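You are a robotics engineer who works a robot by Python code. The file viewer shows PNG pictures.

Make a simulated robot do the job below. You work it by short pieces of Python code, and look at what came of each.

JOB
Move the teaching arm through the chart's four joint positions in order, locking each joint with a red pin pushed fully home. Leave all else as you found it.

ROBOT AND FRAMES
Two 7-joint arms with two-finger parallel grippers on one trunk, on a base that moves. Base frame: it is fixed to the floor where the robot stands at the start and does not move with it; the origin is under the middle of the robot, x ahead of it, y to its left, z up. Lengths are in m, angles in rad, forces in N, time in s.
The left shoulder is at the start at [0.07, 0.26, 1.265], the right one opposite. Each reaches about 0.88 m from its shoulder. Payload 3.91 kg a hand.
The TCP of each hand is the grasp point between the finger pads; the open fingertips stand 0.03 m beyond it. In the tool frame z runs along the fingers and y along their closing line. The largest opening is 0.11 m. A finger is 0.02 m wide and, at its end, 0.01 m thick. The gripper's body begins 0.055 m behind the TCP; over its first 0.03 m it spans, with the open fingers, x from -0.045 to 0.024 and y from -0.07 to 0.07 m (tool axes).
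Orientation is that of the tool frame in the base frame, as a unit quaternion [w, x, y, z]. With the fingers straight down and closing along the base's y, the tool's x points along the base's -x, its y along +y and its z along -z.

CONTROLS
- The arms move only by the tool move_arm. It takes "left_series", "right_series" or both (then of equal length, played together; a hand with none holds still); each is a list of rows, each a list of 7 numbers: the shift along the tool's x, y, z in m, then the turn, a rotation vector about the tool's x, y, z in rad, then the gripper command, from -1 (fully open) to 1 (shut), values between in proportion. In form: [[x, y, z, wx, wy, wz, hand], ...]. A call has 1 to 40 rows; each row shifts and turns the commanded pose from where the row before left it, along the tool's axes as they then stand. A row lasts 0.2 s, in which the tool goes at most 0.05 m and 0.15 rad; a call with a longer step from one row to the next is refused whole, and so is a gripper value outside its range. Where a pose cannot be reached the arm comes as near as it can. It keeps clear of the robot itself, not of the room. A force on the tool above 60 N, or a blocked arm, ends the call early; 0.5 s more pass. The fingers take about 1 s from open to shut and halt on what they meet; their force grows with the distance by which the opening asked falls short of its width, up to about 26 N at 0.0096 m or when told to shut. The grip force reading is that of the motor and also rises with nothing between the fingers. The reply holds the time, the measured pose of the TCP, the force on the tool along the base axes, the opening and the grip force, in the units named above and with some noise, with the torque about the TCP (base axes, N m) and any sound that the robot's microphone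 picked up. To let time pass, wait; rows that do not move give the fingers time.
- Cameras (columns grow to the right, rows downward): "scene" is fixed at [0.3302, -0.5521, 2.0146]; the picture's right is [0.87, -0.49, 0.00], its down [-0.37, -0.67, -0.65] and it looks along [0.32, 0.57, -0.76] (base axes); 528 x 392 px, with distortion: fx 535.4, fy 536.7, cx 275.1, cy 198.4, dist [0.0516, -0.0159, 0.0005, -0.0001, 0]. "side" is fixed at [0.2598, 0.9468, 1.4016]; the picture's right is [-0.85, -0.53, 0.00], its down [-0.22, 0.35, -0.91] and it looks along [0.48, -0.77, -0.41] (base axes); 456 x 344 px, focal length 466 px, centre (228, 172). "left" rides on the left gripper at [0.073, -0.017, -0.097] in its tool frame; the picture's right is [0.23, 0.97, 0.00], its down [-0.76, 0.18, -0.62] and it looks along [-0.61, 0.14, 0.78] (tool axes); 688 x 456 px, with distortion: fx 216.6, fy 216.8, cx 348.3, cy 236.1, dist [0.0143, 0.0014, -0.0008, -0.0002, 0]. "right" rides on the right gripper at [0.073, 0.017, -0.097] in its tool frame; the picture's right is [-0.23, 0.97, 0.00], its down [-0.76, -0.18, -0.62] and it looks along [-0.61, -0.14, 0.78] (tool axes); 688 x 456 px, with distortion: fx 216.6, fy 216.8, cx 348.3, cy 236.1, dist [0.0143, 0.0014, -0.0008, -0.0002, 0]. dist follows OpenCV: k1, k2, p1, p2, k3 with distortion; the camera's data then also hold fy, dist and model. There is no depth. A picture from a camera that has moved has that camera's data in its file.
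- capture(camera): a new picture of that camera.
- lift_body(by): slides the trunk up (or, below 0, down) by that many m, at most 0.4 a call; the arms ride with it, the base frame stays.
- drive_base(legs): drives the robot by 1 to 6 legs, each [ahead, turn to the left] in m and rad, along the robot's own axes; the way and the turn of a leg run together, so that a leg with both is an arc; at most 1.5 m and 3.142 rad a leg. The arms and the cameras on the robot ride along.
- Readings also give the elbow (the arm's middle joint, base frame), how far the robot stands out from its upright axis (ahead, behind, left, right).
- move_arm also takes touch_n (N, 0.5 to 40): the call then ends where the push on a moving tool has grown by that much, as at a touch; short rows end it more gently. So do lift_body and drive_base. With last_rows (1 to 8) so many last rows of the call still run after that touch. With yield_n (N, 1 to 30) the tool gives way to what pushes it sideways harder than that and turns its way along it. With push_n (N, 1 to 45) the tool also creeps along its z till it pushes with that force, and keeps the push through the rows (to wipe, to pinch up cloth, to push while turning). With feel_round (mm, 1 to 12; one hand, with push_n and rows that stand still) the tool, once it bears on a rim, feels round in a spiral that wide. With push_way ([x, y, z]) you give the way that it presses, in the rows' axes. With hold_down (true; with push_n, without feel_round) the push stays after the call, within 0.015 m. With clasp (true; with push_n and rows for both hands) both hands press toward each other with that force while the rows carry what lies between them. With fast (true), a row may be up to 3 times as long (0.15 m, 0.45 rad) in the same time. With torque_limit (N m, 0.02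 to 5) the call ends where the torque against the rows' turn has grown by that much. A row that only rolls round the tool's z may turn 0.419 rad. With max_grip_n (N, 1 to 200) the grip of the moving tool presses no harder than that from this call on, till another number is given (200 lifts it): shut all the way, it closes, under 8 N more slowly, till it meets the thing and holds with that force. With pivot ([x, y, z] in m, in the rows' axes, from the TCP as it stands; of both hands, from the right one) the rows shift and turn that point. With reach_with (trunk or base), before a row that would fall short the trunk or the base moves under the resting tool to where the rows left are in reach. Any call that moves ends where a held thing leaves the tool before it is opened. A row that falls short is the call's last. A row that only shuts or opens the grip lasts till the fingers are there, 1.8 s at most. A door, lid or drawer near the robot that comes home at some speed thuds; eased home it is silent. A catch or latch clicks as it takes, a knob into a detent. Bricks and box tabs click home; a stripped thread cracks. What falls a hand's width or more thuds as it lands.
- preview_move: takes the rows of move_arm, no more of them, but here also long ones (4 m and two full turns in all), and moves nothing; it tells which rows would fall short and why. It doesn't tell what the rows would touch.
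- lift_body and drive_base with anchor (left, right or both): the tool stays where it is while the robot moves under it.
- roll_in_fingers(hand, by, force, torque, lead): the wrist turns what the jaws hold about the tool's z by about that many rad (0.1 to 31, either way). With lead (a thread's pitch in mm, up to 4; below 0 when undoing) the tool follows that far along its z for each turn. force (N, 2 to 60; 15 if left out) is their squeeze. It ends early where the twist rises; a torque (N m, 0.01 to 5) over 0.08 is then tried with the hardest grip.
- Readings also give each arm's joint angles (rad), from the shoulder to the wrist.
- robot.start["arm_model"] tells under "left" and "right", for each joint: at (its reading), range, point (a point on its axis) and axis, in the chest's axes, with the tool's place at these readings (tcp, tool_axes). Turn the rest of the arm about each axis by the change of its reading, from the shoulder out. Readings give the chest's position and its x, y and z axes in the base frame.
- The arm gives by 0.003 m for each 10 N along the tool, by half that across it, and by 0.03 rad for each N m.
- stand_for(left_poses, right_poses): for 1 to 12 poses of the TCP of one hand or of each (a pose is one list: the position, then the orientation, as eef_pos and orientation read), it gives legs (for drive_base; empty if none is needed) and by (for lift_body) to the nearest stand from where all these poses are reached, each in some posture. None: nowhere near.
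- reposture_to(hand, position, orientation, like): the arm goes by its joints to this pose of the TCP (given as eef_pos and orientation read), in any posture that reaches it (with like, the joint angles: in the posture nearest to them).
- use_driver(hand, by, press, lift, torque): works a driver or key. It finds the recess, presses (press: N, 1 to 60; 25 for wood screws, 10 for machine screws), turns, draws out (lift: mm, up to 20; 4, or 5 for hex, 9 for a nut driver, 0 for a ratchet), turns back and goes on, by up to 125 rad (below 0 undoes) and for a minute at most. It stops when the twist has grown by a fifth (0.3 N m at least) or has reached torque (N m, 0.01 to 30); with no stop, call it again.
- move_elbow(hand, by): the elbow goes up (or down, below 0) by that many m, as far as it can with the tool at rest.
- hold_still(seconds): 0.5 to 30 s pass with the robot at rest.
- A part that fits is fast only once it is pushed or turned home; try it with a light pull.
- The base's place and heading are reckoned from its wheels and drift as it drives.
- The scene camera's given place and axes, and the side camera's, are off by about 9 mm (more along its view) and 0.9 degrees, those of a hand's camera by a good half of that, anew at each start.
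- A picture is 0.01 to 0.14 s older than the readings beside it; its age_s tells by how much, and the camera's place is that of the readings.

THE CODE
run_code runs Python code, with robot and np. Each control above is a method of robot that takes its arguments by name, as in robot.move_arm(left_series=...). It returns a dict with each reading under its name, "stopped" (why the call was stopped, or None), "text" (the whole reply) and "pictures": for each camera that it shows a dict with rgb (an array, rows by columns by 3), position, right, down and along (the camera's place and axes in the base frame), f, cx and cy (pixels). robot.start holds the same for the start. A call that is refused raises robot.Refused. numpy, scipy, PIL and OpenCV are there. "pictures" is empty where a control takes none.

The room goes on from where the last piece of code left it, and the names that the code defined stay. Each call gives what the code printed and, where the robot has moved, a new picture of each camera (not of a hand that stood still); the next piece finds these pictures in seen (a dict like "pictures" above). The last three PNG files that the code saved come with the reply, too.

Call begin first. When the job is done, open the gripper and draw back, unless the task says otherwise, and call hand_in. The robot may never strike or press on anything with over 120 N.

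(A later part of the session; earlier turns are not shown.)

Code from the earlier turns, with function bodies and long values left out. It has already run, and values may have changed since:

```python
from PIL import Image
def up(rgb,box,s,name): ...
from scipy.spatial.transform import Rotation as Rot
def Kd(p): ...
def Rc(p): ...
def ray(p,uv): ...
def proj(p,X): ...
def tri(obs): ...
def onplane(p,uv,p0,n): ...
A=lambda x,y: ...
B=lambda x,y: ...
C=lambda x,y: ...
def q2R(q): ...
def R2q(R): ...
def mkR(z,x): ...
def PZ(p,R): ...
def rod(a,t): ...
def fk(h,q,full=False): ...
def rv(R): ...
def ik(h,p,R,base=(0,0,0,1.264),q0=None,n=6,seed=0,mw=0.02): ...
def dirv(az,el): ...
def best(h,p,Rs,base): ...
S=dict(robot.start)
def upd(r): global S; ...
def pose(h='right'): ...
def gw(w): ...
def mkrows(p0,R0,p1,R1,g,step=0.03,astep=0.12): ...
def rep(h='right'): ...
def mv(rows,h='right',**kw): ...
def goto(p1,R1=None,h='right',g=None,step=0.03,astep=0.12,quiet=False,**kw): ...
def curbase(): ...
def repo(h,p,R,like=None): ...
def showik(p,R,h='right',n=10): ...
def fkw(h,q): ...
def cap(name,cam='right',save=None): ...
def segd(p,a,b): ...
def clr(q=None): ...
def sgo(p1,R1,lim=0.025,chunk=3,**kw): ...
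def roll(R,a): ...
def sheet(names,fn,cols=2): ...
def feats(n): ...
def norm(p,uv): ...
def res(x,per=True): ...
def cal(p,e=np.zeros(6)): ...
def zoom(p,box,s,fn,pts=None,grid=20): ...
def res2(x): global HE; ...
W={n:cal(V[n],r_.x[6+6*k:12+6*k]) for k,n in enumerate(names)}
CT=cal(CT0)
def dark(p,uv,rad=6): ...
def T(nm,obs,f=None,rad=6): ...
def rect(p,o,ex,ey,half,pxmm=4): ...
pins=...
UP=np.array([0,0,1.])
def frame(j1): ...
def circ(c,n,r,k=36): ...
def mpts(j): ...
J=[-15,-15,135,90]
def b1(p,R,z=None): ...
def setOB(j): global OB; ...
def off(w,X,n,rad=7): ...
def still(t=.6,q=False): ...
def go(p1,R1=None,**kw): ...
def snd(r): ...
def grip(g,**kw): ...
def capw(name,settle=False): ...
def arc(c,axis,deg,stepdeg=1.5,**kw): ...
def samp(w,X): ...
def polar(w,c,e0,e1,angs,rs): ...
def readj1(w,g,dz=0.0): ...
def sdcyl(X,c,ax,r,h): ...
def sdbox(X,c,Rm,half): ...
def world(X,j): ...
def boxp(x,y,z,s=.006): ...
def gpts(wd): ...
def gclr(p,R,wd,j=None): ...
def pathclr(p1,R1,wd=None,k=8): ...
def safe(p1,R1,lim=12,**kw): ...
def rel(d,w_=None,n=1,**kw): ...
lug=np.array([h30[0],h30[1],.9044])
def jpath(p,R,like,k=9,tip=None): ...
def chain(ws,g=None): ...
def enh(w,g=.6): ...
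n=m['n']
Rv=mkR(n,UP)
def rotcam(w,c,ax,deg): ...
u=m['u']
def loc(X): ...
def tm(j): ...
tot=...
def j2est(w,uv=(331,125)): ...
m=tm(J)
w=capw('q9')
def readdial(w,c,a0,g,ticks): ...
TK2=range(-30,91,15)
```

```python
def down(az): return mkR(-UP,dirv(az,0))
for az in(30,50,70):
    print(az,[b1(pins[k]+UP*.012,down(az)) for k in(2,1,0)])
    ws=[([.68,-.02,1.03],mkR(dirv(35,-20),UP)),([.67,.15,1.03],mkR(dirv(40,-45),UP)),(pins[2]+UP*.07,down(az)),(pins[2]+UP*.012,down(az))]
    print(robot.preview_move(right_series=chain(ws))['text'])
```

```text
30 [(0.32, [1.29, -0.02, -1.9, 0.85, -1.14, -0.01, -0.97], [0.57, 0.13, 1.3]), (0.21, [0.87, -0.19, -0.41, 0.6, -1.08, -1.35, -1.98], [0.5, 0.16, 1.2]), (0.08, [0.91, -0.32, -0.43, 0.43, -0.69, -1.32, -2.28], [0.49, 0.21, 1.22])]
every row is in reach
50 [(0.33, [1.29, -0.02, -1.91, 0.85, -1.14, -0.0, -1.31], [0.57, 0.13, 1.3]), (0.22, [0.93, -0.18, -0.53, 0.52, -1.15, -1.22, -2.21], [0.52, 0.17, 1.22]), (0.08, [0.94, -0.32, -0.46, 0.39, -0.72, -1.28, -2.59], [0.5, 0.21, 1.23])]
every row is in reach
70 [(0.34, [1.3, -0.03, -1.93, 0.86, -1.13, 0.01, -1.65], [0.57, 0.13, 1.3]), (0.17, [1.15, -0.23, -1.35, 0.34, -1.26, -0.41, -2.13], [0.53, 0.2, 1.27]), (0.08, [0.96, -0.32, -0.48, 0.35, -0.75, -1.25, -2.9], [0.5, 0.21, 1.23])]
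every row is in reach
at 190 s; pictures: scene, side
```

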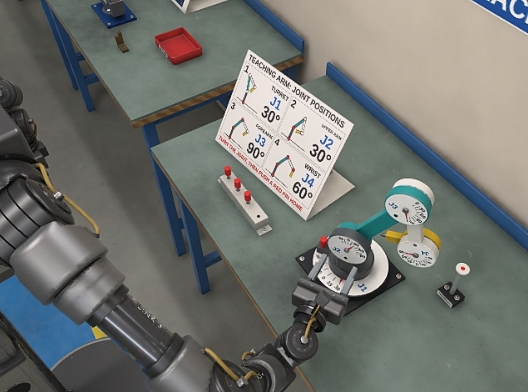

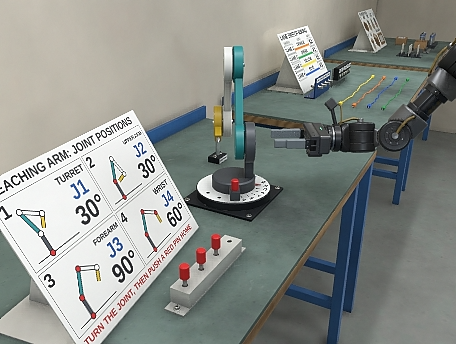

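```python
ok=safe([.67,-.04,1.16],mkR(dirv(35,-15),UP))
upd(robot.lift_body(by=-.12));still();print(curbase(),S['left_eef_pos'])
grip(gw(.045))
Rd=down(45)
ws=[([.68,.15,1.03],mkR(dirv(42,-45),UP)),(pins[2]+UP*.07,Rd)]
print(robot.preview_move(right_series=chain(ws+[(pins[2]+UP*.012,Rd)]))['text'])
for p,R in ws: ok=ok and safe(p,R,chunk=2)
w=capw('r1');zoom(w,(260,150,460,290),5,'a.png',proj(w,np.array(pins)))
```

```text
clear (51, 'fing', 'd2', np.float64(0.14)) at [ 0.6693 -0.0402  1.1605] err [-0.7 -0.2  0.5] [-0.1 -0.6  0.2] q [ 0.47  1.48 -1.23  2.12  0.44 -0.17 -2.  ] elb [0.3373, -0.3407, 1.3613] {'upper': 0.528, 'elbow': 0.497, 'fore': 0.338, 'wrist': 0.212, 'cam': 0.205}
t=195.5 right p=[ 0.6705 -0.0396  1.0411] z=[ 0.794  0.555 -0.248] x=[0.199 0.148 0.969] F=[-0.9, -1.0, -0.2] T=[-0.01, 0.02, 0.02] w=0.0619 gf=0.1 stop=None
(0.1044, 0.2584, np.float64(0.20635803731770283), 1.2975) [0.2144, 0.7116, 0.7503]
t=196.6 right p=[ 0.6706 -0.0397  1.041 ] z=[ 0.791  0.558 -0.251] x=[0.201 0.151 0.968] F=[0.0, -0.4, 0.1] T=[0.02, 0.0, -0.04] w=0.0447 gf=0.0 stop=None
[]
every row is in reach
clear (45, 'fing', 'd2', np.float64(0.43)) at [0.6779 0.1521 1.0288] err [-2.1  2.1 -1.2] [ 0.3  0.2 -0.4] q [ 1.13  0.93 -1.25  2.16 -0.93 -0.64 -1.23] elb [0.5091, -0.2148, 1.199] {'upper': 0.3, 'elbow': 0.265, 'fore': 0.209, 'wrist': 0.137, 'cam': 0.16}
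clear (42, 'fing', 'pin2', np.float64(1.0)) at [0.692  0.3057 0.993 ] err [ 1.7 -1.7 -1.1] [-0.1 -0.1 -0.2] q [ 1.6   0.08 -1.82  1.21 -1.36  0.11 -1.  ] elb [0.5995, 0.0959, 1.308] {'upper': 0.252, 'elbow': 0.217, 'fore': 0.252, 'wrist': 0.238, 'cam': 0.286}
at 207 s; pictures: scene, right, left, side, a.png
```

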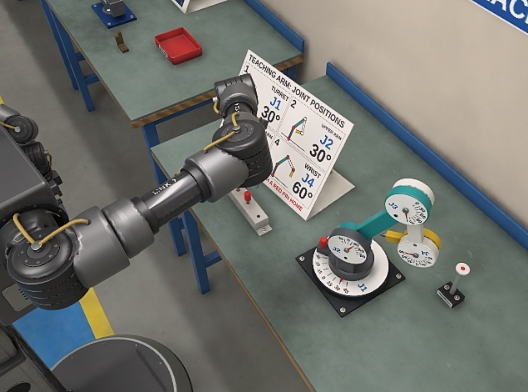

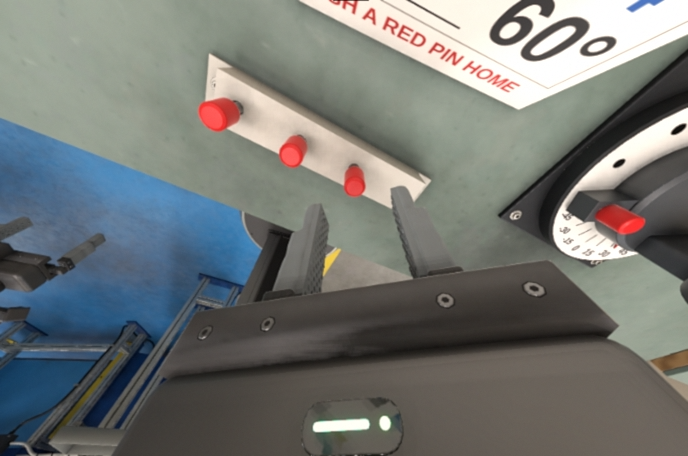

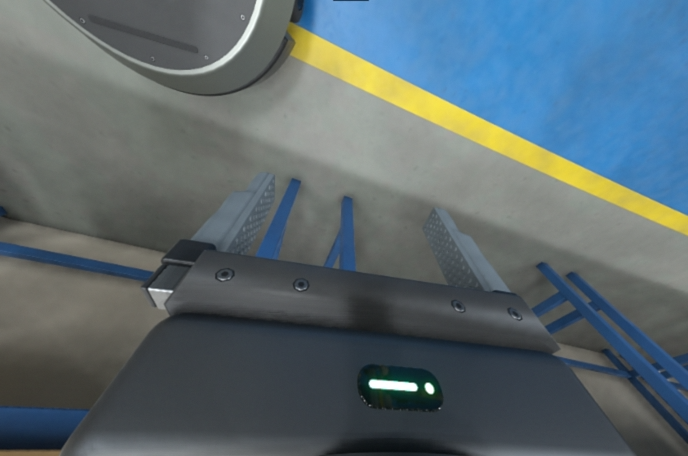

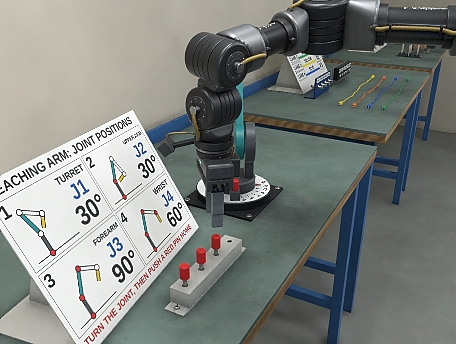

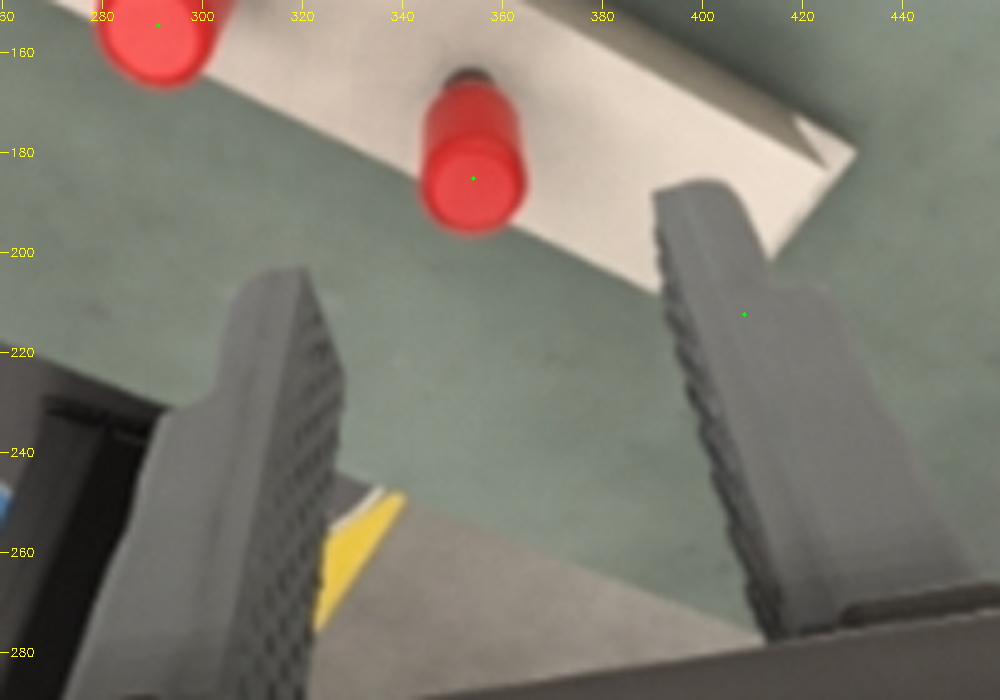

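```python
def ctw(w):
    q=dict(CT);q['rgb']=w['rgb'];return q
print(onplane(CT,(353.8,187.3),[0,0,.993-.9243],[0,0,1]))
X=onplane(CT,(353.8,187.3),[0,0,.993-.9243],[0,0,1]);p,R=pose()
rel(R@[X[0],X[1],0]+UP*(.9243+.012-.9935),n=8,touch_n=4)
w=capw('r2');zoom(w,(310,180,410,270),10,'a.png',np.vstack([proj(CT,circ(np.array([0,0,.013]),UP,.009,16)),proj(CT,circ(np.array([0,0,.038]),UP,.009,16)),proj(CT,[0,0,.012])]),grid=10)
```

```text
[-0.0032 -0.0024  0.0687]
rel: p=[0.6901 0.3047 0.9363] F0=[-1.1, 0.1, 0.4] F=[0.5, 0.5, -0.9] T=[-0.01, -0.03, 0.0] w=0.0447 stop=None []
at 211 s; pictures: scene, right, side, a.png
```

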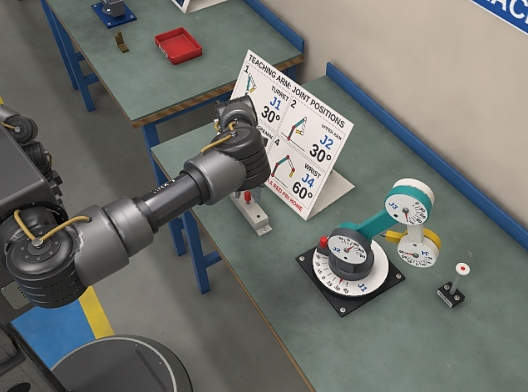

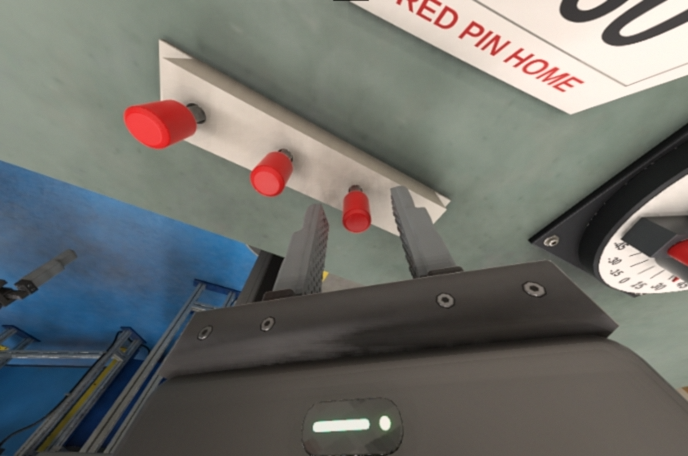

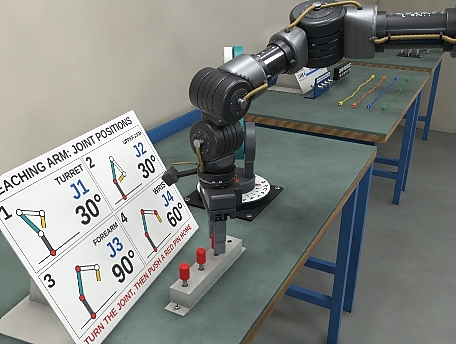

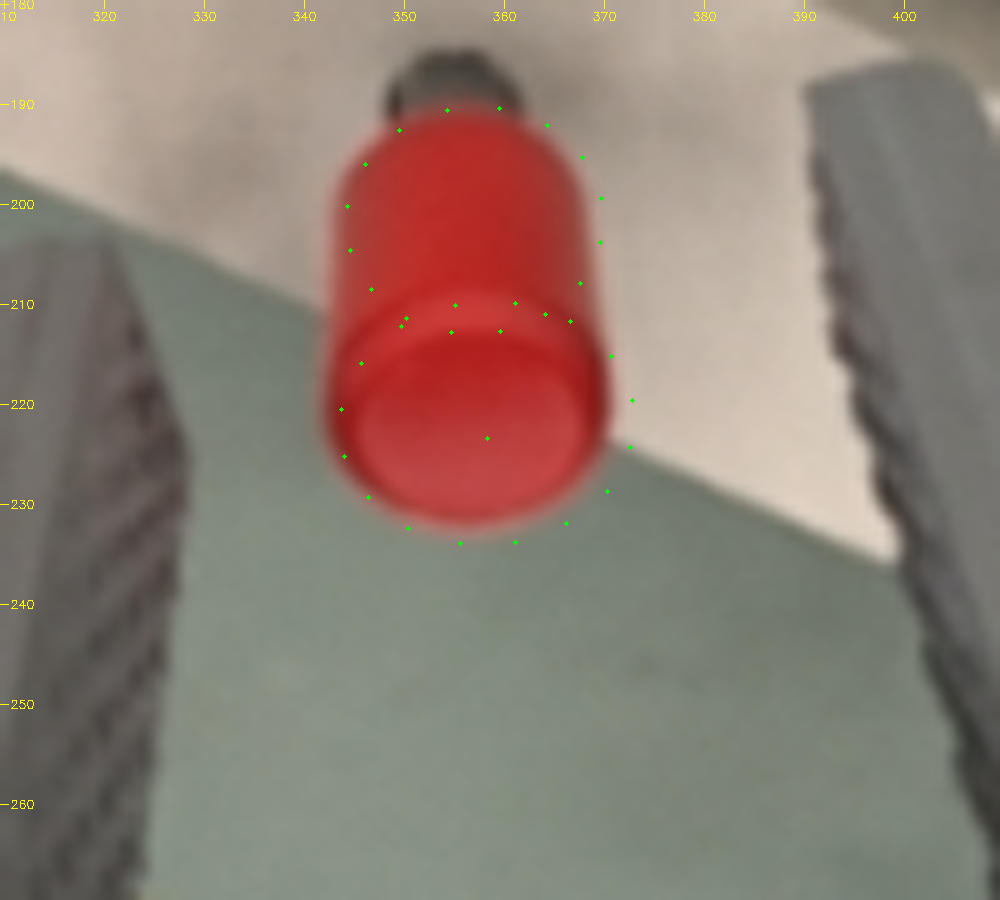

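```python
p,R=pose();rel(-R[:,1]*.0011)
grip(gw(.024));grip(1)
capw('r3')
rel(UP*.024,n=6,touch_n=10);ims=[]
for i in range(4):
    w=capw(f'r4_{i}');ims.append(zoom(w,(330,155,385,205),10,None,grid=5))
    if i<3: rel(UP*.006,n=2,touch_n=10)
Image.fromarray(np.vstack([np.hstack(ims[:2]),np.hstack(ims[2:])])).save('a.png')
zoom(cap('s1','side'),(180,200,250,280),10,'b.png')
```

```text
rel: p=[0.6891 0.3052 0.9363] F0=[-0.7, 0.6, -0.1] F=[-0.5, -0.8, -0.5] T=[0.02, 0.01, -0.02] w=0.0447 stop=None []
t=213.2 right p=[0.6887 0.3058 0.9391] z=[ 0.003 -0.003 -1.   ] x=[0.709 0.705 0.   ] F=[-0.1, -0.5, 0.3] T=[0.02, -0.01, 0.0] w=0.0241 gf=0.1 stop=None
[]
t=214.3 right p=[0.6882 0.3063 0.937 ] z=[ 0.003 -0.003 -1.   ] x=[0.709 0.705 0.   ] F=[0.9, 1.1, -0.7] T=[0.0, 0.0, 0.03] w=0.0166 gf=26.2 stop=None
[]
rel: p=[0.6885 0.3057 0.96  ] F0=[0.2, 0.2, 0.3] F=[-0.5, 0.7, 0.3] T=[-0.03, 0.0, 0.01] w=0.0166 stop=None []
rel: p=[0.6882 0.3055 0.9664] F0=[-0.1, 0.2, -0.3] F=[-1.5, -0.9, -0.8] T=[0.02, -0.02, 0.01] w=0.0166 stop=None []
rel: p=[0.6875 0.3046 0.9742] F0=[0.2, 0.6, -0.2] F=[-1.4, 0.3, -0.1] T=[0.03, 0.0, 0.0] w=0.0166 stop=None []
rel: p=[0.6881 0.3057 0.9789] F0=[-0.5, -0.2, 0.2] F=[-0.3, -0.4, -0.4] T=[0.04, -0.02, -0.03] w=0.0166 stop=None []
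at 220 s; pictures: scene, right, side, a.png, b.png
```

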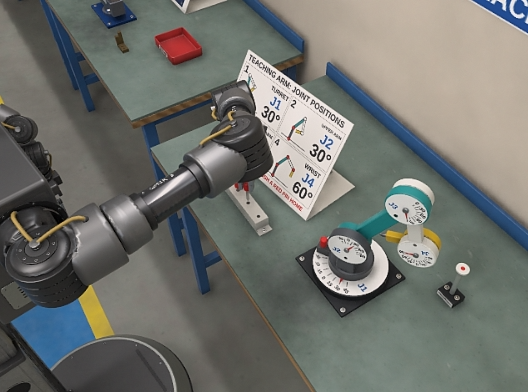

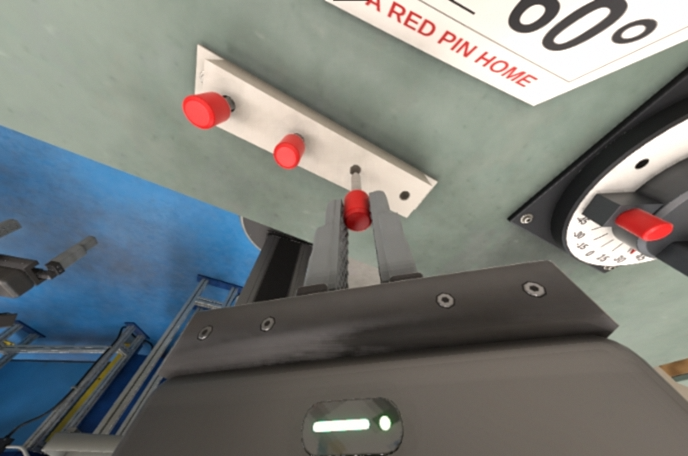

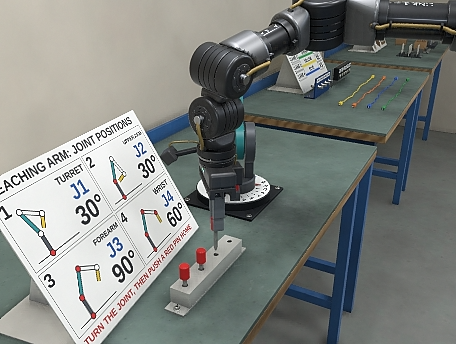

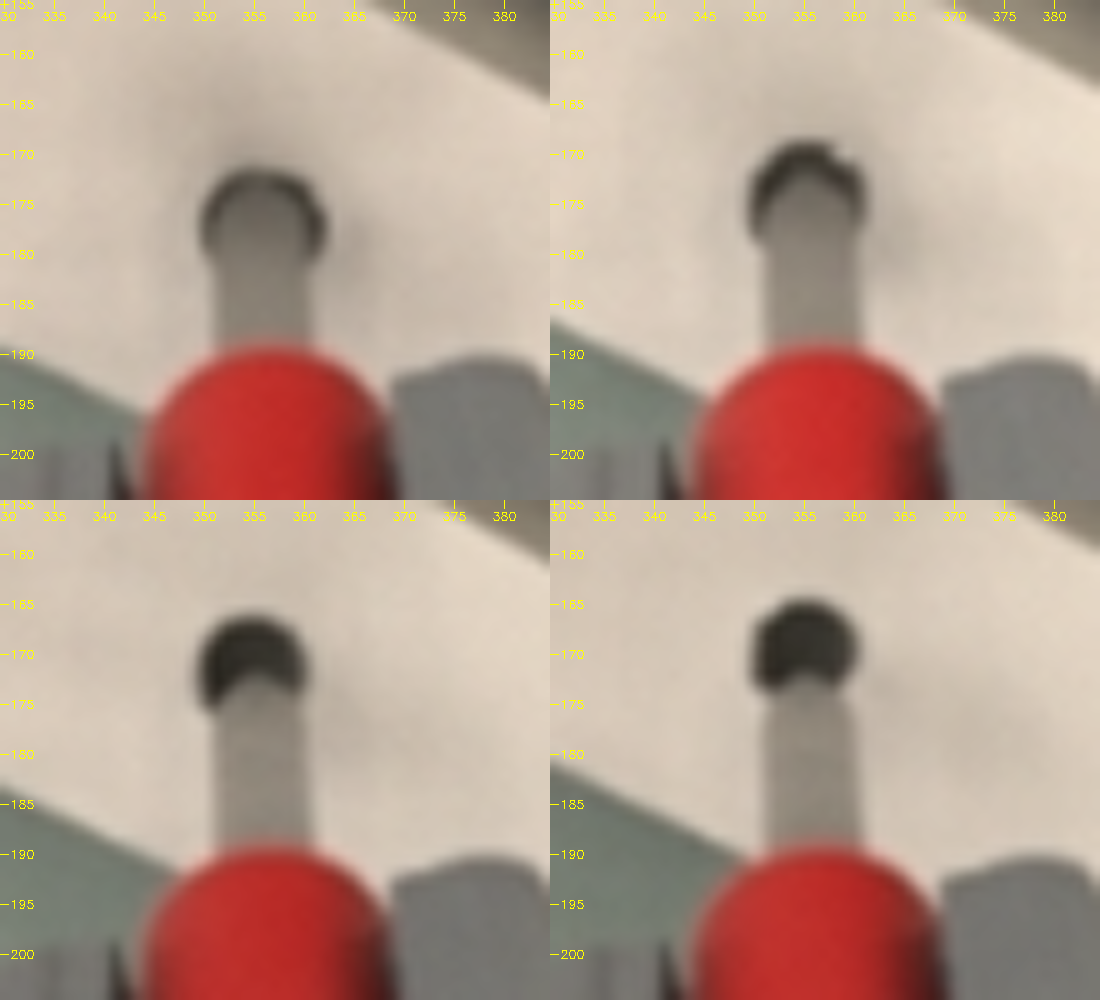

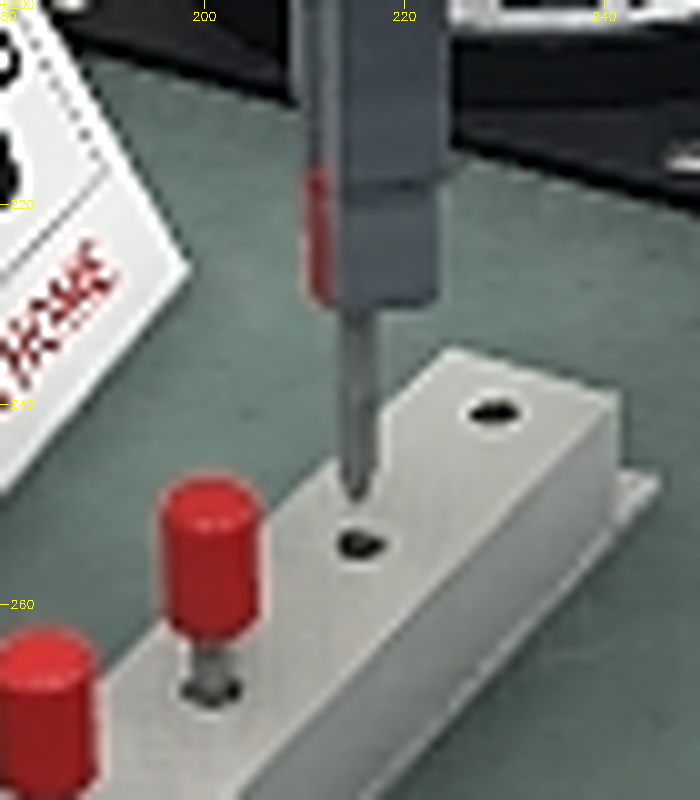

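```python
refs=[(.0757,(355.7,177)),(.0817,(355.2,174.3)),(.0877,(354.8,171.5)),(.0937,(355,169.6))]
AX=np.array([onplane(CT,uv,[0,0,D],[0,0,1]) for D,uv in refs]);print(AX)
TIP=np.array([*AX.mean(0)[:2],.0835])
XP=[(pp-UP*.028,UP) for pp in pins[:2]]+[(lug,UP)]
rel(UP*.05,n=3)
pre=m['h2']-n*.04-Rv@TIP
ws=[([.66,.16,1.06],mkR(dirv(42,-50),UP)),([.64,-.03,1.03],mkR(dirv(35,-15),UP)),(pre,Rv)]
print(robot.preview_move(right_series=chain(ws+[(pre+n*.085,Rv)]))['text'],pre,b1(pre,Rv),gclr(pre+n*.085,Rv,.018))
def tipclr(ws):
    p0,R0=pose();o=[]
    for p1,R1 in ws:
        w_=rv(R0.T@R1);X=np.array([p0+(np.array(p1)-p0)*t+R0@Rot.from_rotvec(w_*t).as_matrix()@TIP for t in np.linspace(0,1,15)])
        d={k:v.min() for k,v in world(X,J).items()};k=min(d,key=d.get);o.append((k,round(d[k]*1000)));p0,R0=np.array(p1),R1
    return o
print(tipclr(ws))
```

```text
[[0.0022 0.0005 0.0757]
 [0.0021 0.0002 0.0817]
 [0.0022 0.     0.0877]
 [0.0015 0.0002 0.0937]]
rel: p=[0.688  0.3065 1.0288] F0=[-0.4, -0.8, -0.7] F=[0.2, 0.2, 0.1] T=[0.0, 0.0, 0.01] w=0.0166 stop=None []
every row is in reach [ 0.6846 -0.0837  0.9658] (0.8, [-0.16, 1.12, -0.57, 1.72, 0.51, 0.28, -2.13], [0.29, -0.31, 1.12]) {'fing': [('d2', 9), ('post', 9)], 'body': [('base', 65), ('table', 66)], 'cam': [('d2', 113), ('post', 123)]}
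[('pin1', 49), ('d2', 53), ('d2', 40)]
at 222 s; pictures: scene, right, side
```

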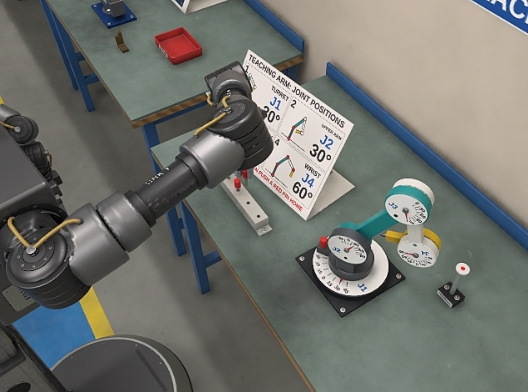

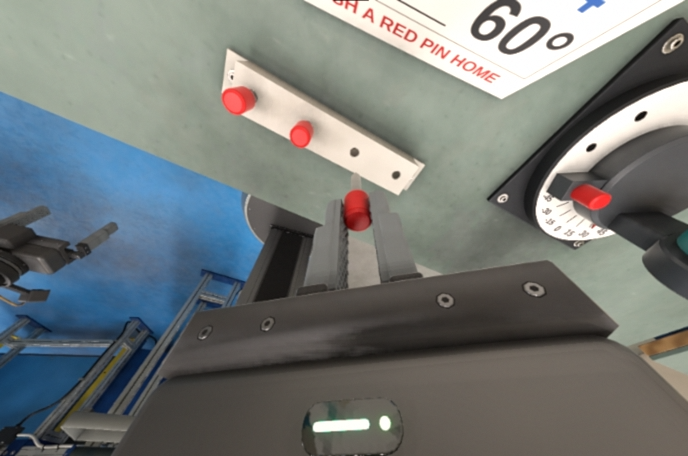

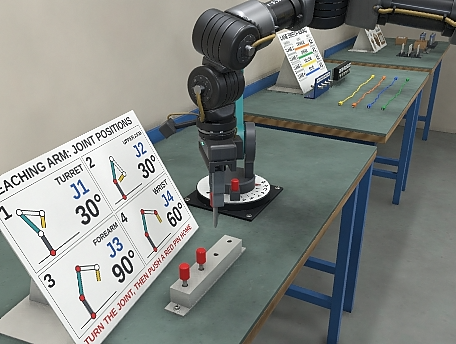

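```python
ok=True
for p,R in ws: ok=ok and safe(p,R,chunk=2)
def holefix(w,H,rad=7):
    # hole in the tool frame: ray through its pixel, cut at the depth given by the model
    uv=proj(w,H)[0];d=dark(w,uv,rad);d=dark(w,d,rad)
    Rt=Rc(w)@Rc(CT).T;pt=w['position']-Rt@CT['position'];D=(Rt.T@(H-pt))[2]
    X=onplane(CT,d,[0,0,D],[0,0,1]);print('model uv',uv.round(1),'seen',np.round(d,1),'tool',X.round(4),'tilt',np.degrees(Rt.T@n).round(2)[:2]);return X
if ok:
    w=capw('r5');X=holefix(w,m['h2'],6)
    rel(Rv@(X-TIP-[0,0,.015]),n=5,touch_n=3)
    w=capw('r6');X=holefix(w,m['h2'],6)
    zoom(w,(310,110,410,210),9,'a.png',proj(CT,np.array([[TIP[0],TIP[1],X[2]]])),grid=10)
    zoom(cap('s1','side'),(230,120,320,190),10,'b.png')
```

```text
clear (91, 'fing', 'pin1', np.float64(0.14)) at [0.6626 0.159  1.0608] err [ 2.6 -1.   0.8] [-0.3  0.2 -0.2] q [ 1.67  0.87 -1.83  2.23 -0.85 -0.55 -0.92] elb [0.544, -0.1913, 1.3193] {'upper': 0.287, 'elbow': 0.252, 'fore': 0.237, 'wrist': 0.172, 'cam': 0.195}
clear (81, 'fing', 'd2', np.float64(0.71)) at [ 0.6395 -0.0294  1.0293] err [-0.5  0.6 -0.7] [0.2 0.2 0.4] q [ 0.98  1.49 -1.9   2.2   0.6  -0.2  -2.06] elb [0.3475, -0.341, 1.2481] {'upper': 0.499, 'elbow': 0.469, 'fore': 0.323, 'wrist': 0.187, 'cam': 0.193}
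clear (66, 'body', 'table', np.float64(1.0)) at [ 0.6846 -0.084   0.9643] err [-0.  -0.3 -1.5] [ 0.1 -0.1  0.1] q [ 0.74  1.25 -1.92  1.68  1.1   0.11 -1.91] elb [0.3895, -0.3052, 1.1743] {'upper': 0.441, 'elbow': 0.407, 'fore': 0.312, 'wrist': 0.17, 'cam': 0.174}
model uv [354.6 155.9] seen [355.4 158.9] tool [0.0006 0.0011 0.1234] tilt [-0.19  0.04]
rel: p=[ 0.7065 -0.0701  0.9629] F0=[0.4, 0.4, 0.1] F=[0.3, -0.3, 0.2] T=[-0.02, 0.0, 0.0] w=0.0166 stop=None []
model uv [354.8 165.9] seen [354.5 167.1] tool [0.0026 0.     0.097 ] tilt [-0.2   0.01]
at 237 s; pictures: scene, right, side, a.png, b.png
```

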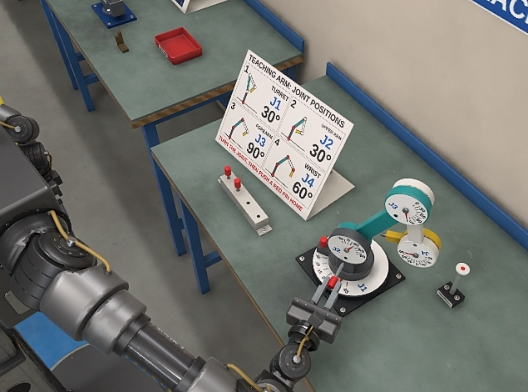

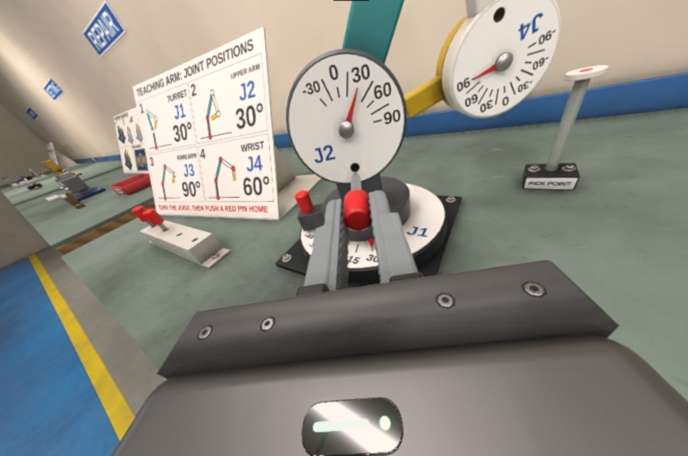

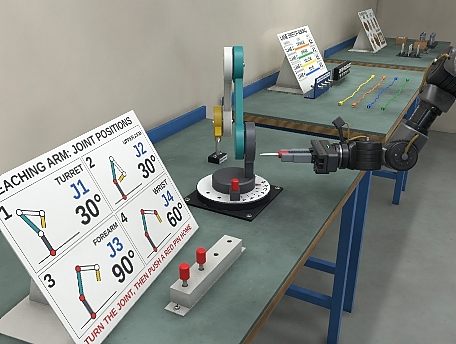

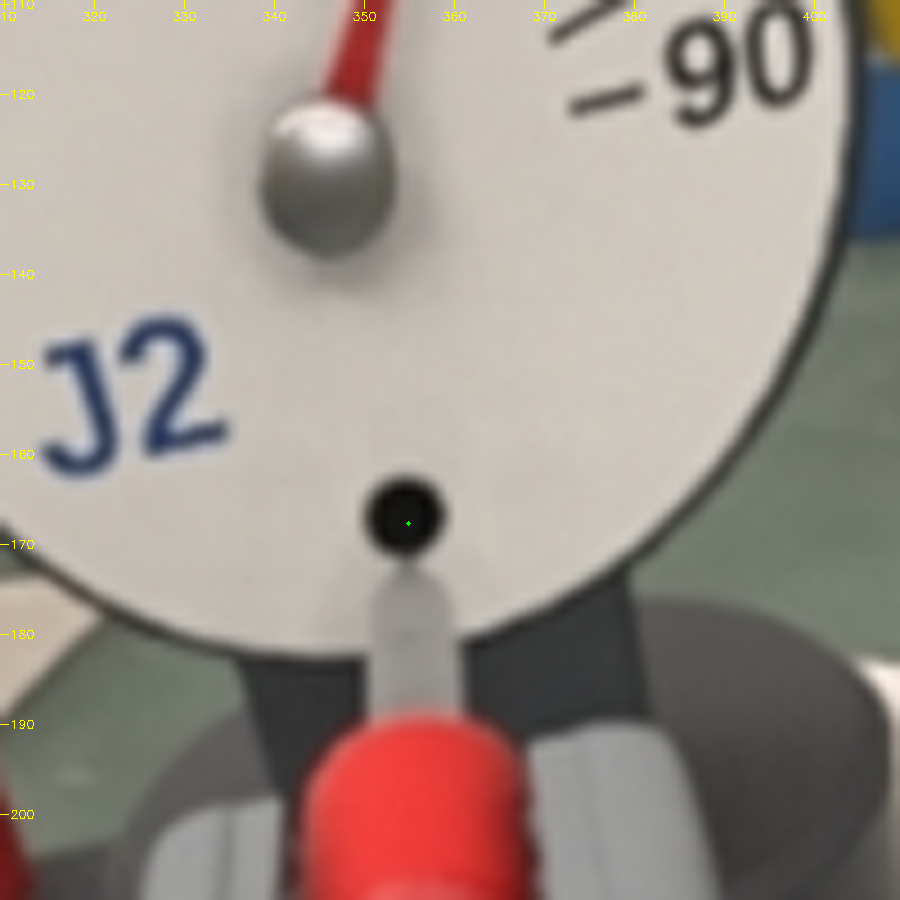

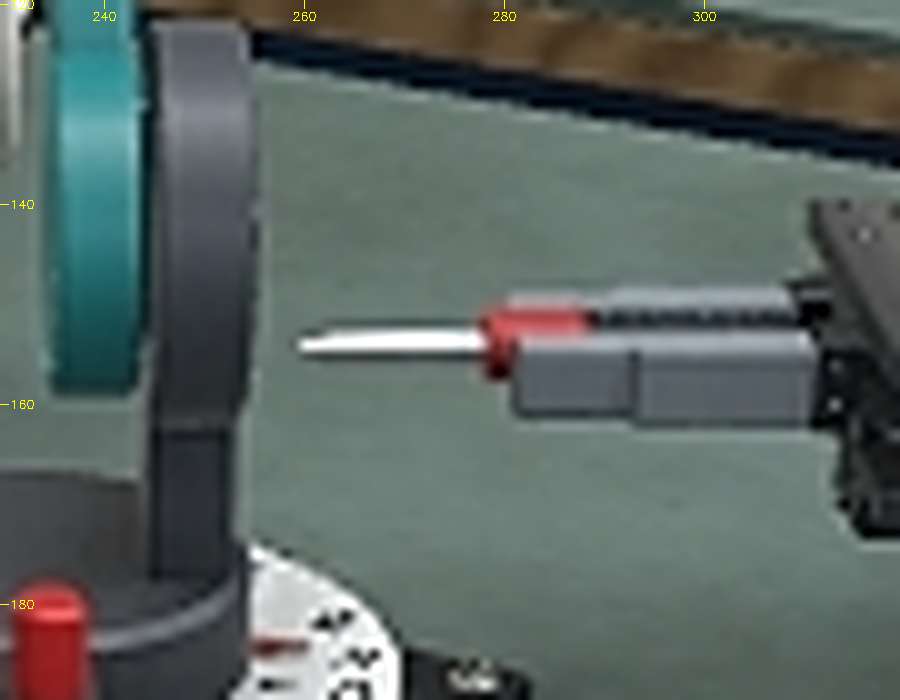

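```python
rel(Rv@[.0005,-.0002,.008],n=3,touch_n=3)
tot=.008
for i in range(6):
    r=rel(n*.008,n=4,touch_n=8);tot+=.008
    if r['stopped']: break
print(tot,(m['h2']-pose()[0])@n)
w=capw('r7');zoom(cap('s1','side'),(220,120,310,190),10,'b.png')
```

```text
rel: p=[ 0.7136 -0.0646  0.9651] F0=[-0.5, -0.1, -0.9] F=[0.4, 0.3, -0.3] T=[0.02, 0.0, -0.01] w=0.0166 stop=None []
rel: p=[ 0.7205 -0.0606  0.9642] F0=[0.3, 0.4, -1.2] F=[0.0, -0.3, -0.6] T=[0.0, -0.03, 0.05] w=0.0166 stop=None []
rel: p=[ 0.7259 -0.0575  0.964 ] F0=[-0.2, 0.1, -0.3] F=[0.3, -1.5, -1.0] T=[-0.02, 0.01, -0.02] w=0.0166 stop=None []
rel: p=[ 0.7332 -0.0516  0.9638] F0=[0.2, -0.5, -0.7] F=[-0.4, -0.1, 0.2] T=[0.0, -0.02, 0.02] w=0.0166 stop=None []
rel: p=[ 0.7414 -0.0473  0.9641] F0=[-0.4, 0.4, 0.4] F=[-0.2, 0.5, -0.2] T=[0.01, 0.0, 0.0] w=0.0166 stop=None []
rel: p=[ 0.7471 -0.0433  0.9644] F0=[0.2, -0.2, 0.1] F=[-0.1, -0.4, -0.3] T=[0.0, 0.0, -0.03] w=0.0166 stop=None []
rel: p=[ 0.7519 -0.0378  0.965 ] F0=[0.0, -0.5, -0.8] F=[0.3, 1.0, 0.2] T=[-0.02, 0.03, -0.01] w=0.0166 stop=None []
0.056 0.04205670567717335
at 248 s; pictures: scene, right, side, b.png
```

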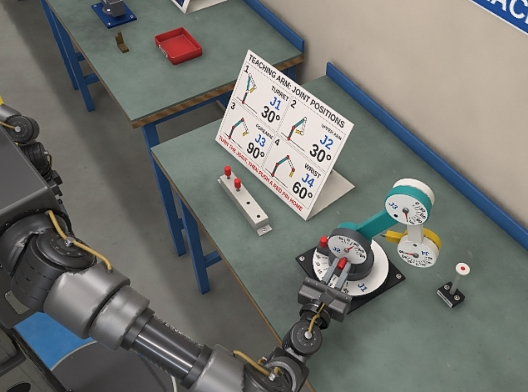

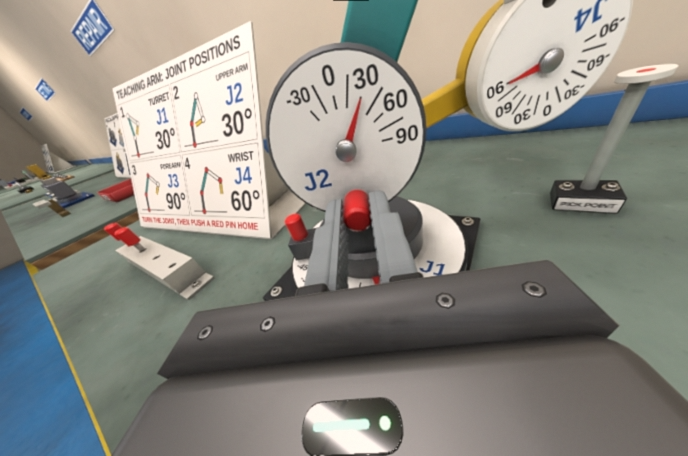

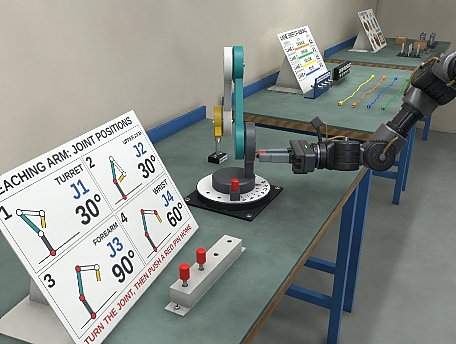

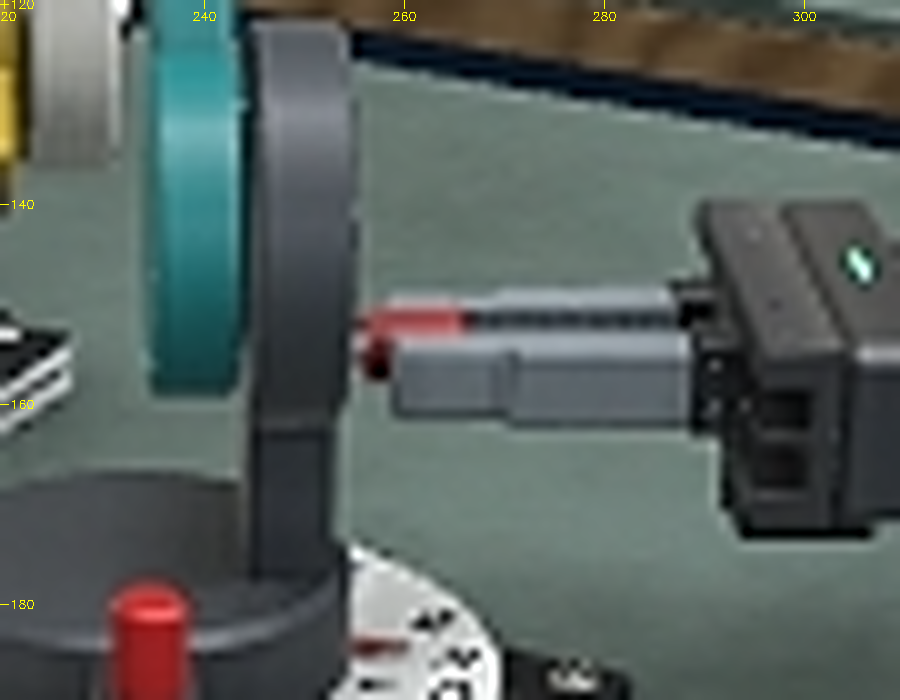

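```python
def home(H):
    r=rel(n*.008,n=8,touch_n=8);print('depth',((H-pose()[0])@n).round(4))
    for i in range(3):
        if -np.array(S['right_force'])@n>9: break
        rel(n*.0015,n=2)
    print('depth',((H-pose()[0])@n).round(4))
    F=-np.array(S['right_force'])@n
    rel(-n*max(0,(F-2))*.0003)
    grip(gw(.032))
    rel(-n*.028,n=7,touch_n=4)
    grip(1)
    rel(n*.016,n=14,touch_n=8);print('fingertip depth',((H-pose()[0])@n-.03).round(4))
    for i in range(2):
        if -np.array(S['right_force'])@n>9: break
        rel(n*.0015,n=2)
    print('fingertip depth',((H-pose()[0])@n-.03).round(4))
    rel(-n*.01,n=5);rel(-n*.03,n=3)
home(m['h2'])
w=capw('r8');zoom(cap('s1','side'),(220,120,310,190),10,'b.png')
```

```text
rel: p=[ 0.759  -0.0354  0.9645] F0=[-2.1, -1.9, 0.3] F=[-3.2, -1.8, 0.0] T=[-0.01, -0.02, 0.01] w=0.0166 stop=None []
depth 0.0348
rel: p=[ 0.759  -0.0354  0.9645] F0=[-3.4, -1.9, -0.2] F=[-4.1, -2.2, 0.6] T=[0.0, 0.03, -0.01] w=0.0166 stop=None []
rel: p=[ 0.759  -0.0355  0.9645] F0=[-9.0, -3.8, 0.4] F=[-7.8, -3.5, -0.1] T=[0.02, 0.01, 0.03] w=0.0166 stop=None []
rel: p=[ 0.759  -0.0354  0.9645] F0=[-9.3, -6.4, -0.6] F=[-8.9, -5.2, -0.8] T=[-0.04, -0.01, 0.04] w=0.0166 stop=None []
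depth 0.0348
rel: p=[ 0.759  -0.0354  0.9646] F0=[-4.8, -4.4, -1.8] F=[-5.9, -4.6, -1.6] T=[-0.03, 0.03, 0.03] w=0.0166 stop=None []
t=256.5 right p=[ 0.7588 -0.0355  0.9644] z=[0.832 0.555 0.005] x=[-0.003 -0.004  1.   ] F=[0.4, -0.4, -0.1] T=[0.0, 0.01, -0.05] w=0.0315 gf=0.0 stop=None
[]
rel: p=[ 0.7374 -0.0485  0.9652] F0=[0.8, 0.0, -0.4] F=[-0.5, -0.3, 0.2] T=[0.01, 0.0, -0.03] w=0.0315 stop=None []
t=260.1 right p=[ 0.7375 -0.0485  0.965 ] z=[0.833 0.554 0.006] x=[-0.005 -0.003  1.   ] F=[0.2, 0.0, -0.2] T=[0.0, 0.0, 0.02] w=0.0 gf=20.6 stop=None
[]
rel: p=[ 0.7417 -0.046   0.9648] F0=[-3.5, -1.8, 0.0] F=[-3.3, -2.5, -0.4] T=[0.0, -0.04, 0.01] w=0.0 stop=stopped in row 11 (right hand): the force on the tool changed by as much as was asked; the commanded pose now lies on the row's line, as far along as the tool got []
fingertip depth 0.0251
rel: p=[ 0.7418 -0.046   0.965 ] F0=[-5.1, -3.6, -1.3] F=[-4.7, -3.6, -1.4] T=[-0.04, 0.05, -0.01] w=0.0 stop=None []
rel: p=[ 0.7418 -0.0459  0.9649] F0=[-6.9, -6.1, -0.5] F=[-6.5, -6.1, 1.2] T=[0.0, -0.02, -0.06] w=0.0 stop=None []
fingertip depth 0.025
rel: p=[ 0.7363 -0.0489  0.9637] F0=[-0.3, -0.2, 0.1] F=[0.7, -0.3, 0.3] T=[0.0, -0.01, 0.03] w=0.0 stop=None []
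rel: p=[ 0.7117 -0.0655  0.9638] F0=[-0.3, -0.6, 0.4] F=[0.2, 0.0, -0.5] T=[0.02, 0.02, -0.02] w=0.0 stop=None []
at 269 s; pictures: scene, right, side, b.png
```

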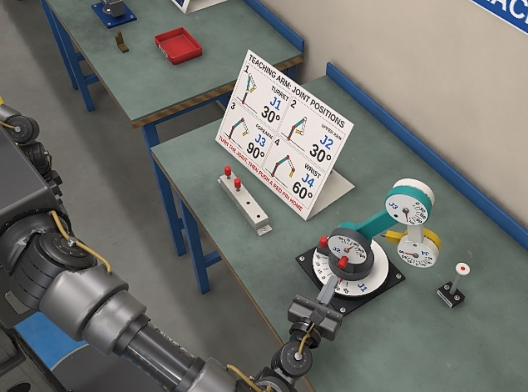

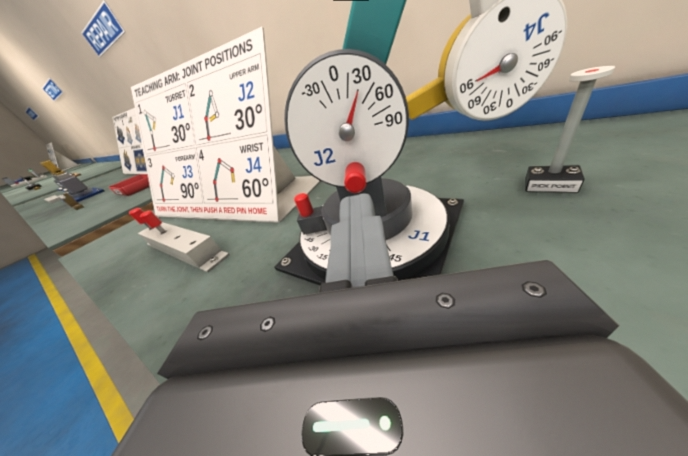

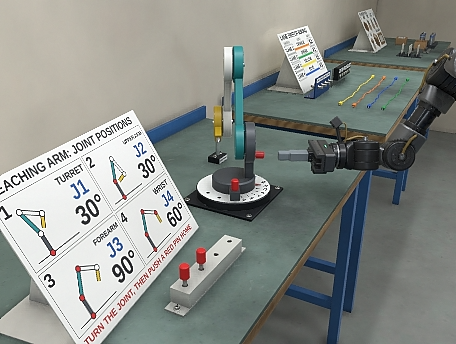

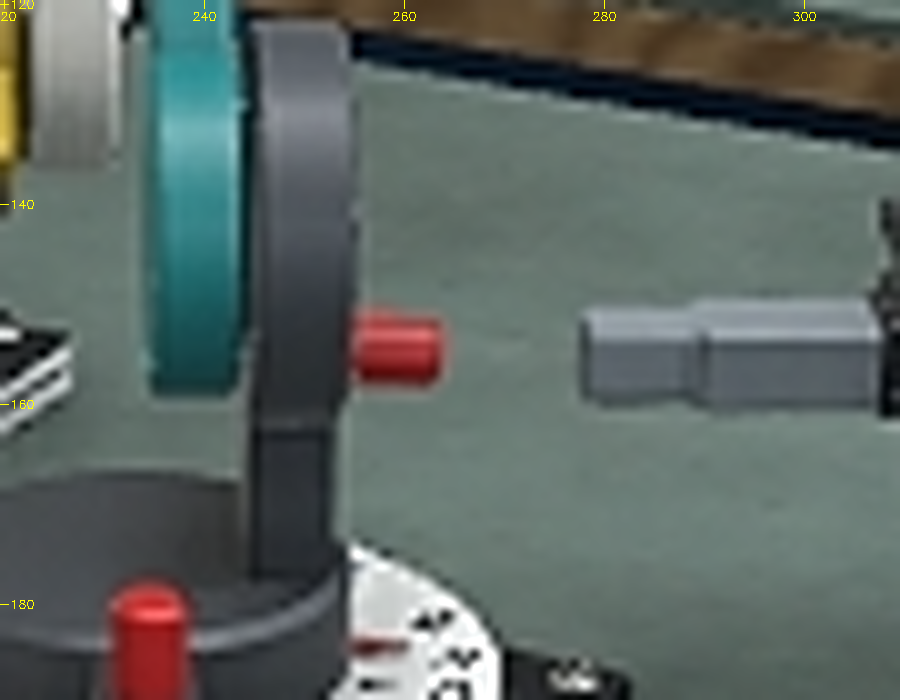

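```python
XP=[(pp-UP*.028,UP) for pp in pins[:2]]+[(lug,UP),(m['h2'],-n)]
for r_g in(.085,.095,.105):
    o=[]
    for j3 in(135,112,90):
        jj=[30,30,j3,90];mm=tm(jj);R=mkR(n,-mm['d3']);p=mm['c3']+mm['d3']*r_g+n*.019;o.append((gclr(p,R,.05,jj)['fing'],b1(p,R)))
    print(r_g,o)
grip(gw(.05))
Rg=mkR(n,-m['d3']);pg=m['c3']+m['d3']*.097+n*.019
ok=safe(pose()[0]+UP*.1-n*.01,Rv) and safe(pg-n*.09,Rg)
w=capw('s1');zoom(w,(200,0,520,280),3,'c.png',proj(w,np.vstack([mpts(J)]+[[m['c3']+m['d3']*r+n*.029+Rg[:,1]*s for r in np.arange(.06,.13,.01) for s in(-.015,.015)]])))
Image.fromarray(rect(w,m['c3'],u,UP,.06,8)).save('b.png')
```

```text
0.085 [([('l2', 2), ('l3', 7)], (1.04, [1.0, 1.12, -1.42, 1.27, 0.39, 0.27, -1.96], [0.45, -0.27, 1.19])), ([('l3', 7), ('d3', 30)], (0.75, [1.13, 1.11, -1.58, 1.15, 0.44, 0.34, -2.25], [0.47, -0.26, 1.21])), ([('l3', 7), ('d3', 30)], (0.48, [1.28, 1.1, -1.76, 1.07, 0.5, 0.37, -2.52], [0.48, -0.26, 1.23]))]
0.095 [([('l3', 7), ('l2', 9)], (1.05, [0.99, 1.1, -1.42, 1.24, 0.41, 0.29, -1.96], [0.46, -0.27, 1.19])), ([('l3', 7), ('d4', 24)], (0.77, [1.12, 1.09, -1.58, 1.1, 0.46, 0.37, -2.24], [0.47, -0.26, 1.2])), ([('l3', 7), ('d4', 24)], (0.52, [1.27, 1.08, -1.77, 1.0, 0.53, 0.41, -2.49], [0.48, -0.25, 1.22]))]
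0.105 [([('l3', 7), ('d4', 15)], (1.04, [0.97, 1.09, -1.43, 1.21, 0.43, 0.31, -1.95], [0.46, -0.26, 1.18])), ([('l3', 7), ('d4', 15)], (0.78, [1.1, 1.07, -1.58, 1.04, 0.48, 0.4, -2.22], [0.47, -0.25, 1.2])), ([('l3', 7), ('d4', 15)], (0.55, [1.25, 1.05, -1.78, 0.93, 0.56, 0.44, -2.45], [0.49, -0.25, 1.22]))]
t=270.1 right p=[ 0.713 -0.065  0.963] z=[0.833 0.554 0.006] x=[-0.005 -0.003  1.   ] F=[0.2, 0.1, -0.5] T=[-0.01, 0.01, 0.02] w=0.0498 gf=0.0 stop=None
[]
clear (36, 'fing', 'pin3', np.float64(0.14)) at [ 0.7024 -0.0708  1.0652] err [-2.3 -0.3  2.2] [-0.3  0.   0.1] q [ 0.88  1.43 -1.76  1.94  0.8   0.02 -1.94] elb [0.3624, -0.3329, 1.2364] {'upper': 0.484, 'elbow': 0.451, 'fore': 0.296, 'wrist': 0.156, 'cam': 0.188}
clear (43, 'fing', 'd2', np.float64(0.57)) at [ 0.8207 -0.1459  1.0793] err [ 0.4 -2.  -0. ] [0.3 0.2 0.1] q [ 1.06  1.31 -1.72  1.43  0.65  0.27 -1.86] elb [0.408, -0.3095, 1.2211] {'upper': 0.433, 'elbow': 0.398, 'fore': 0.254, 'wrist': 0.136, 'cam': 0.117}
at 276 s; pictures: scene, right, side, c.png, b.png
```

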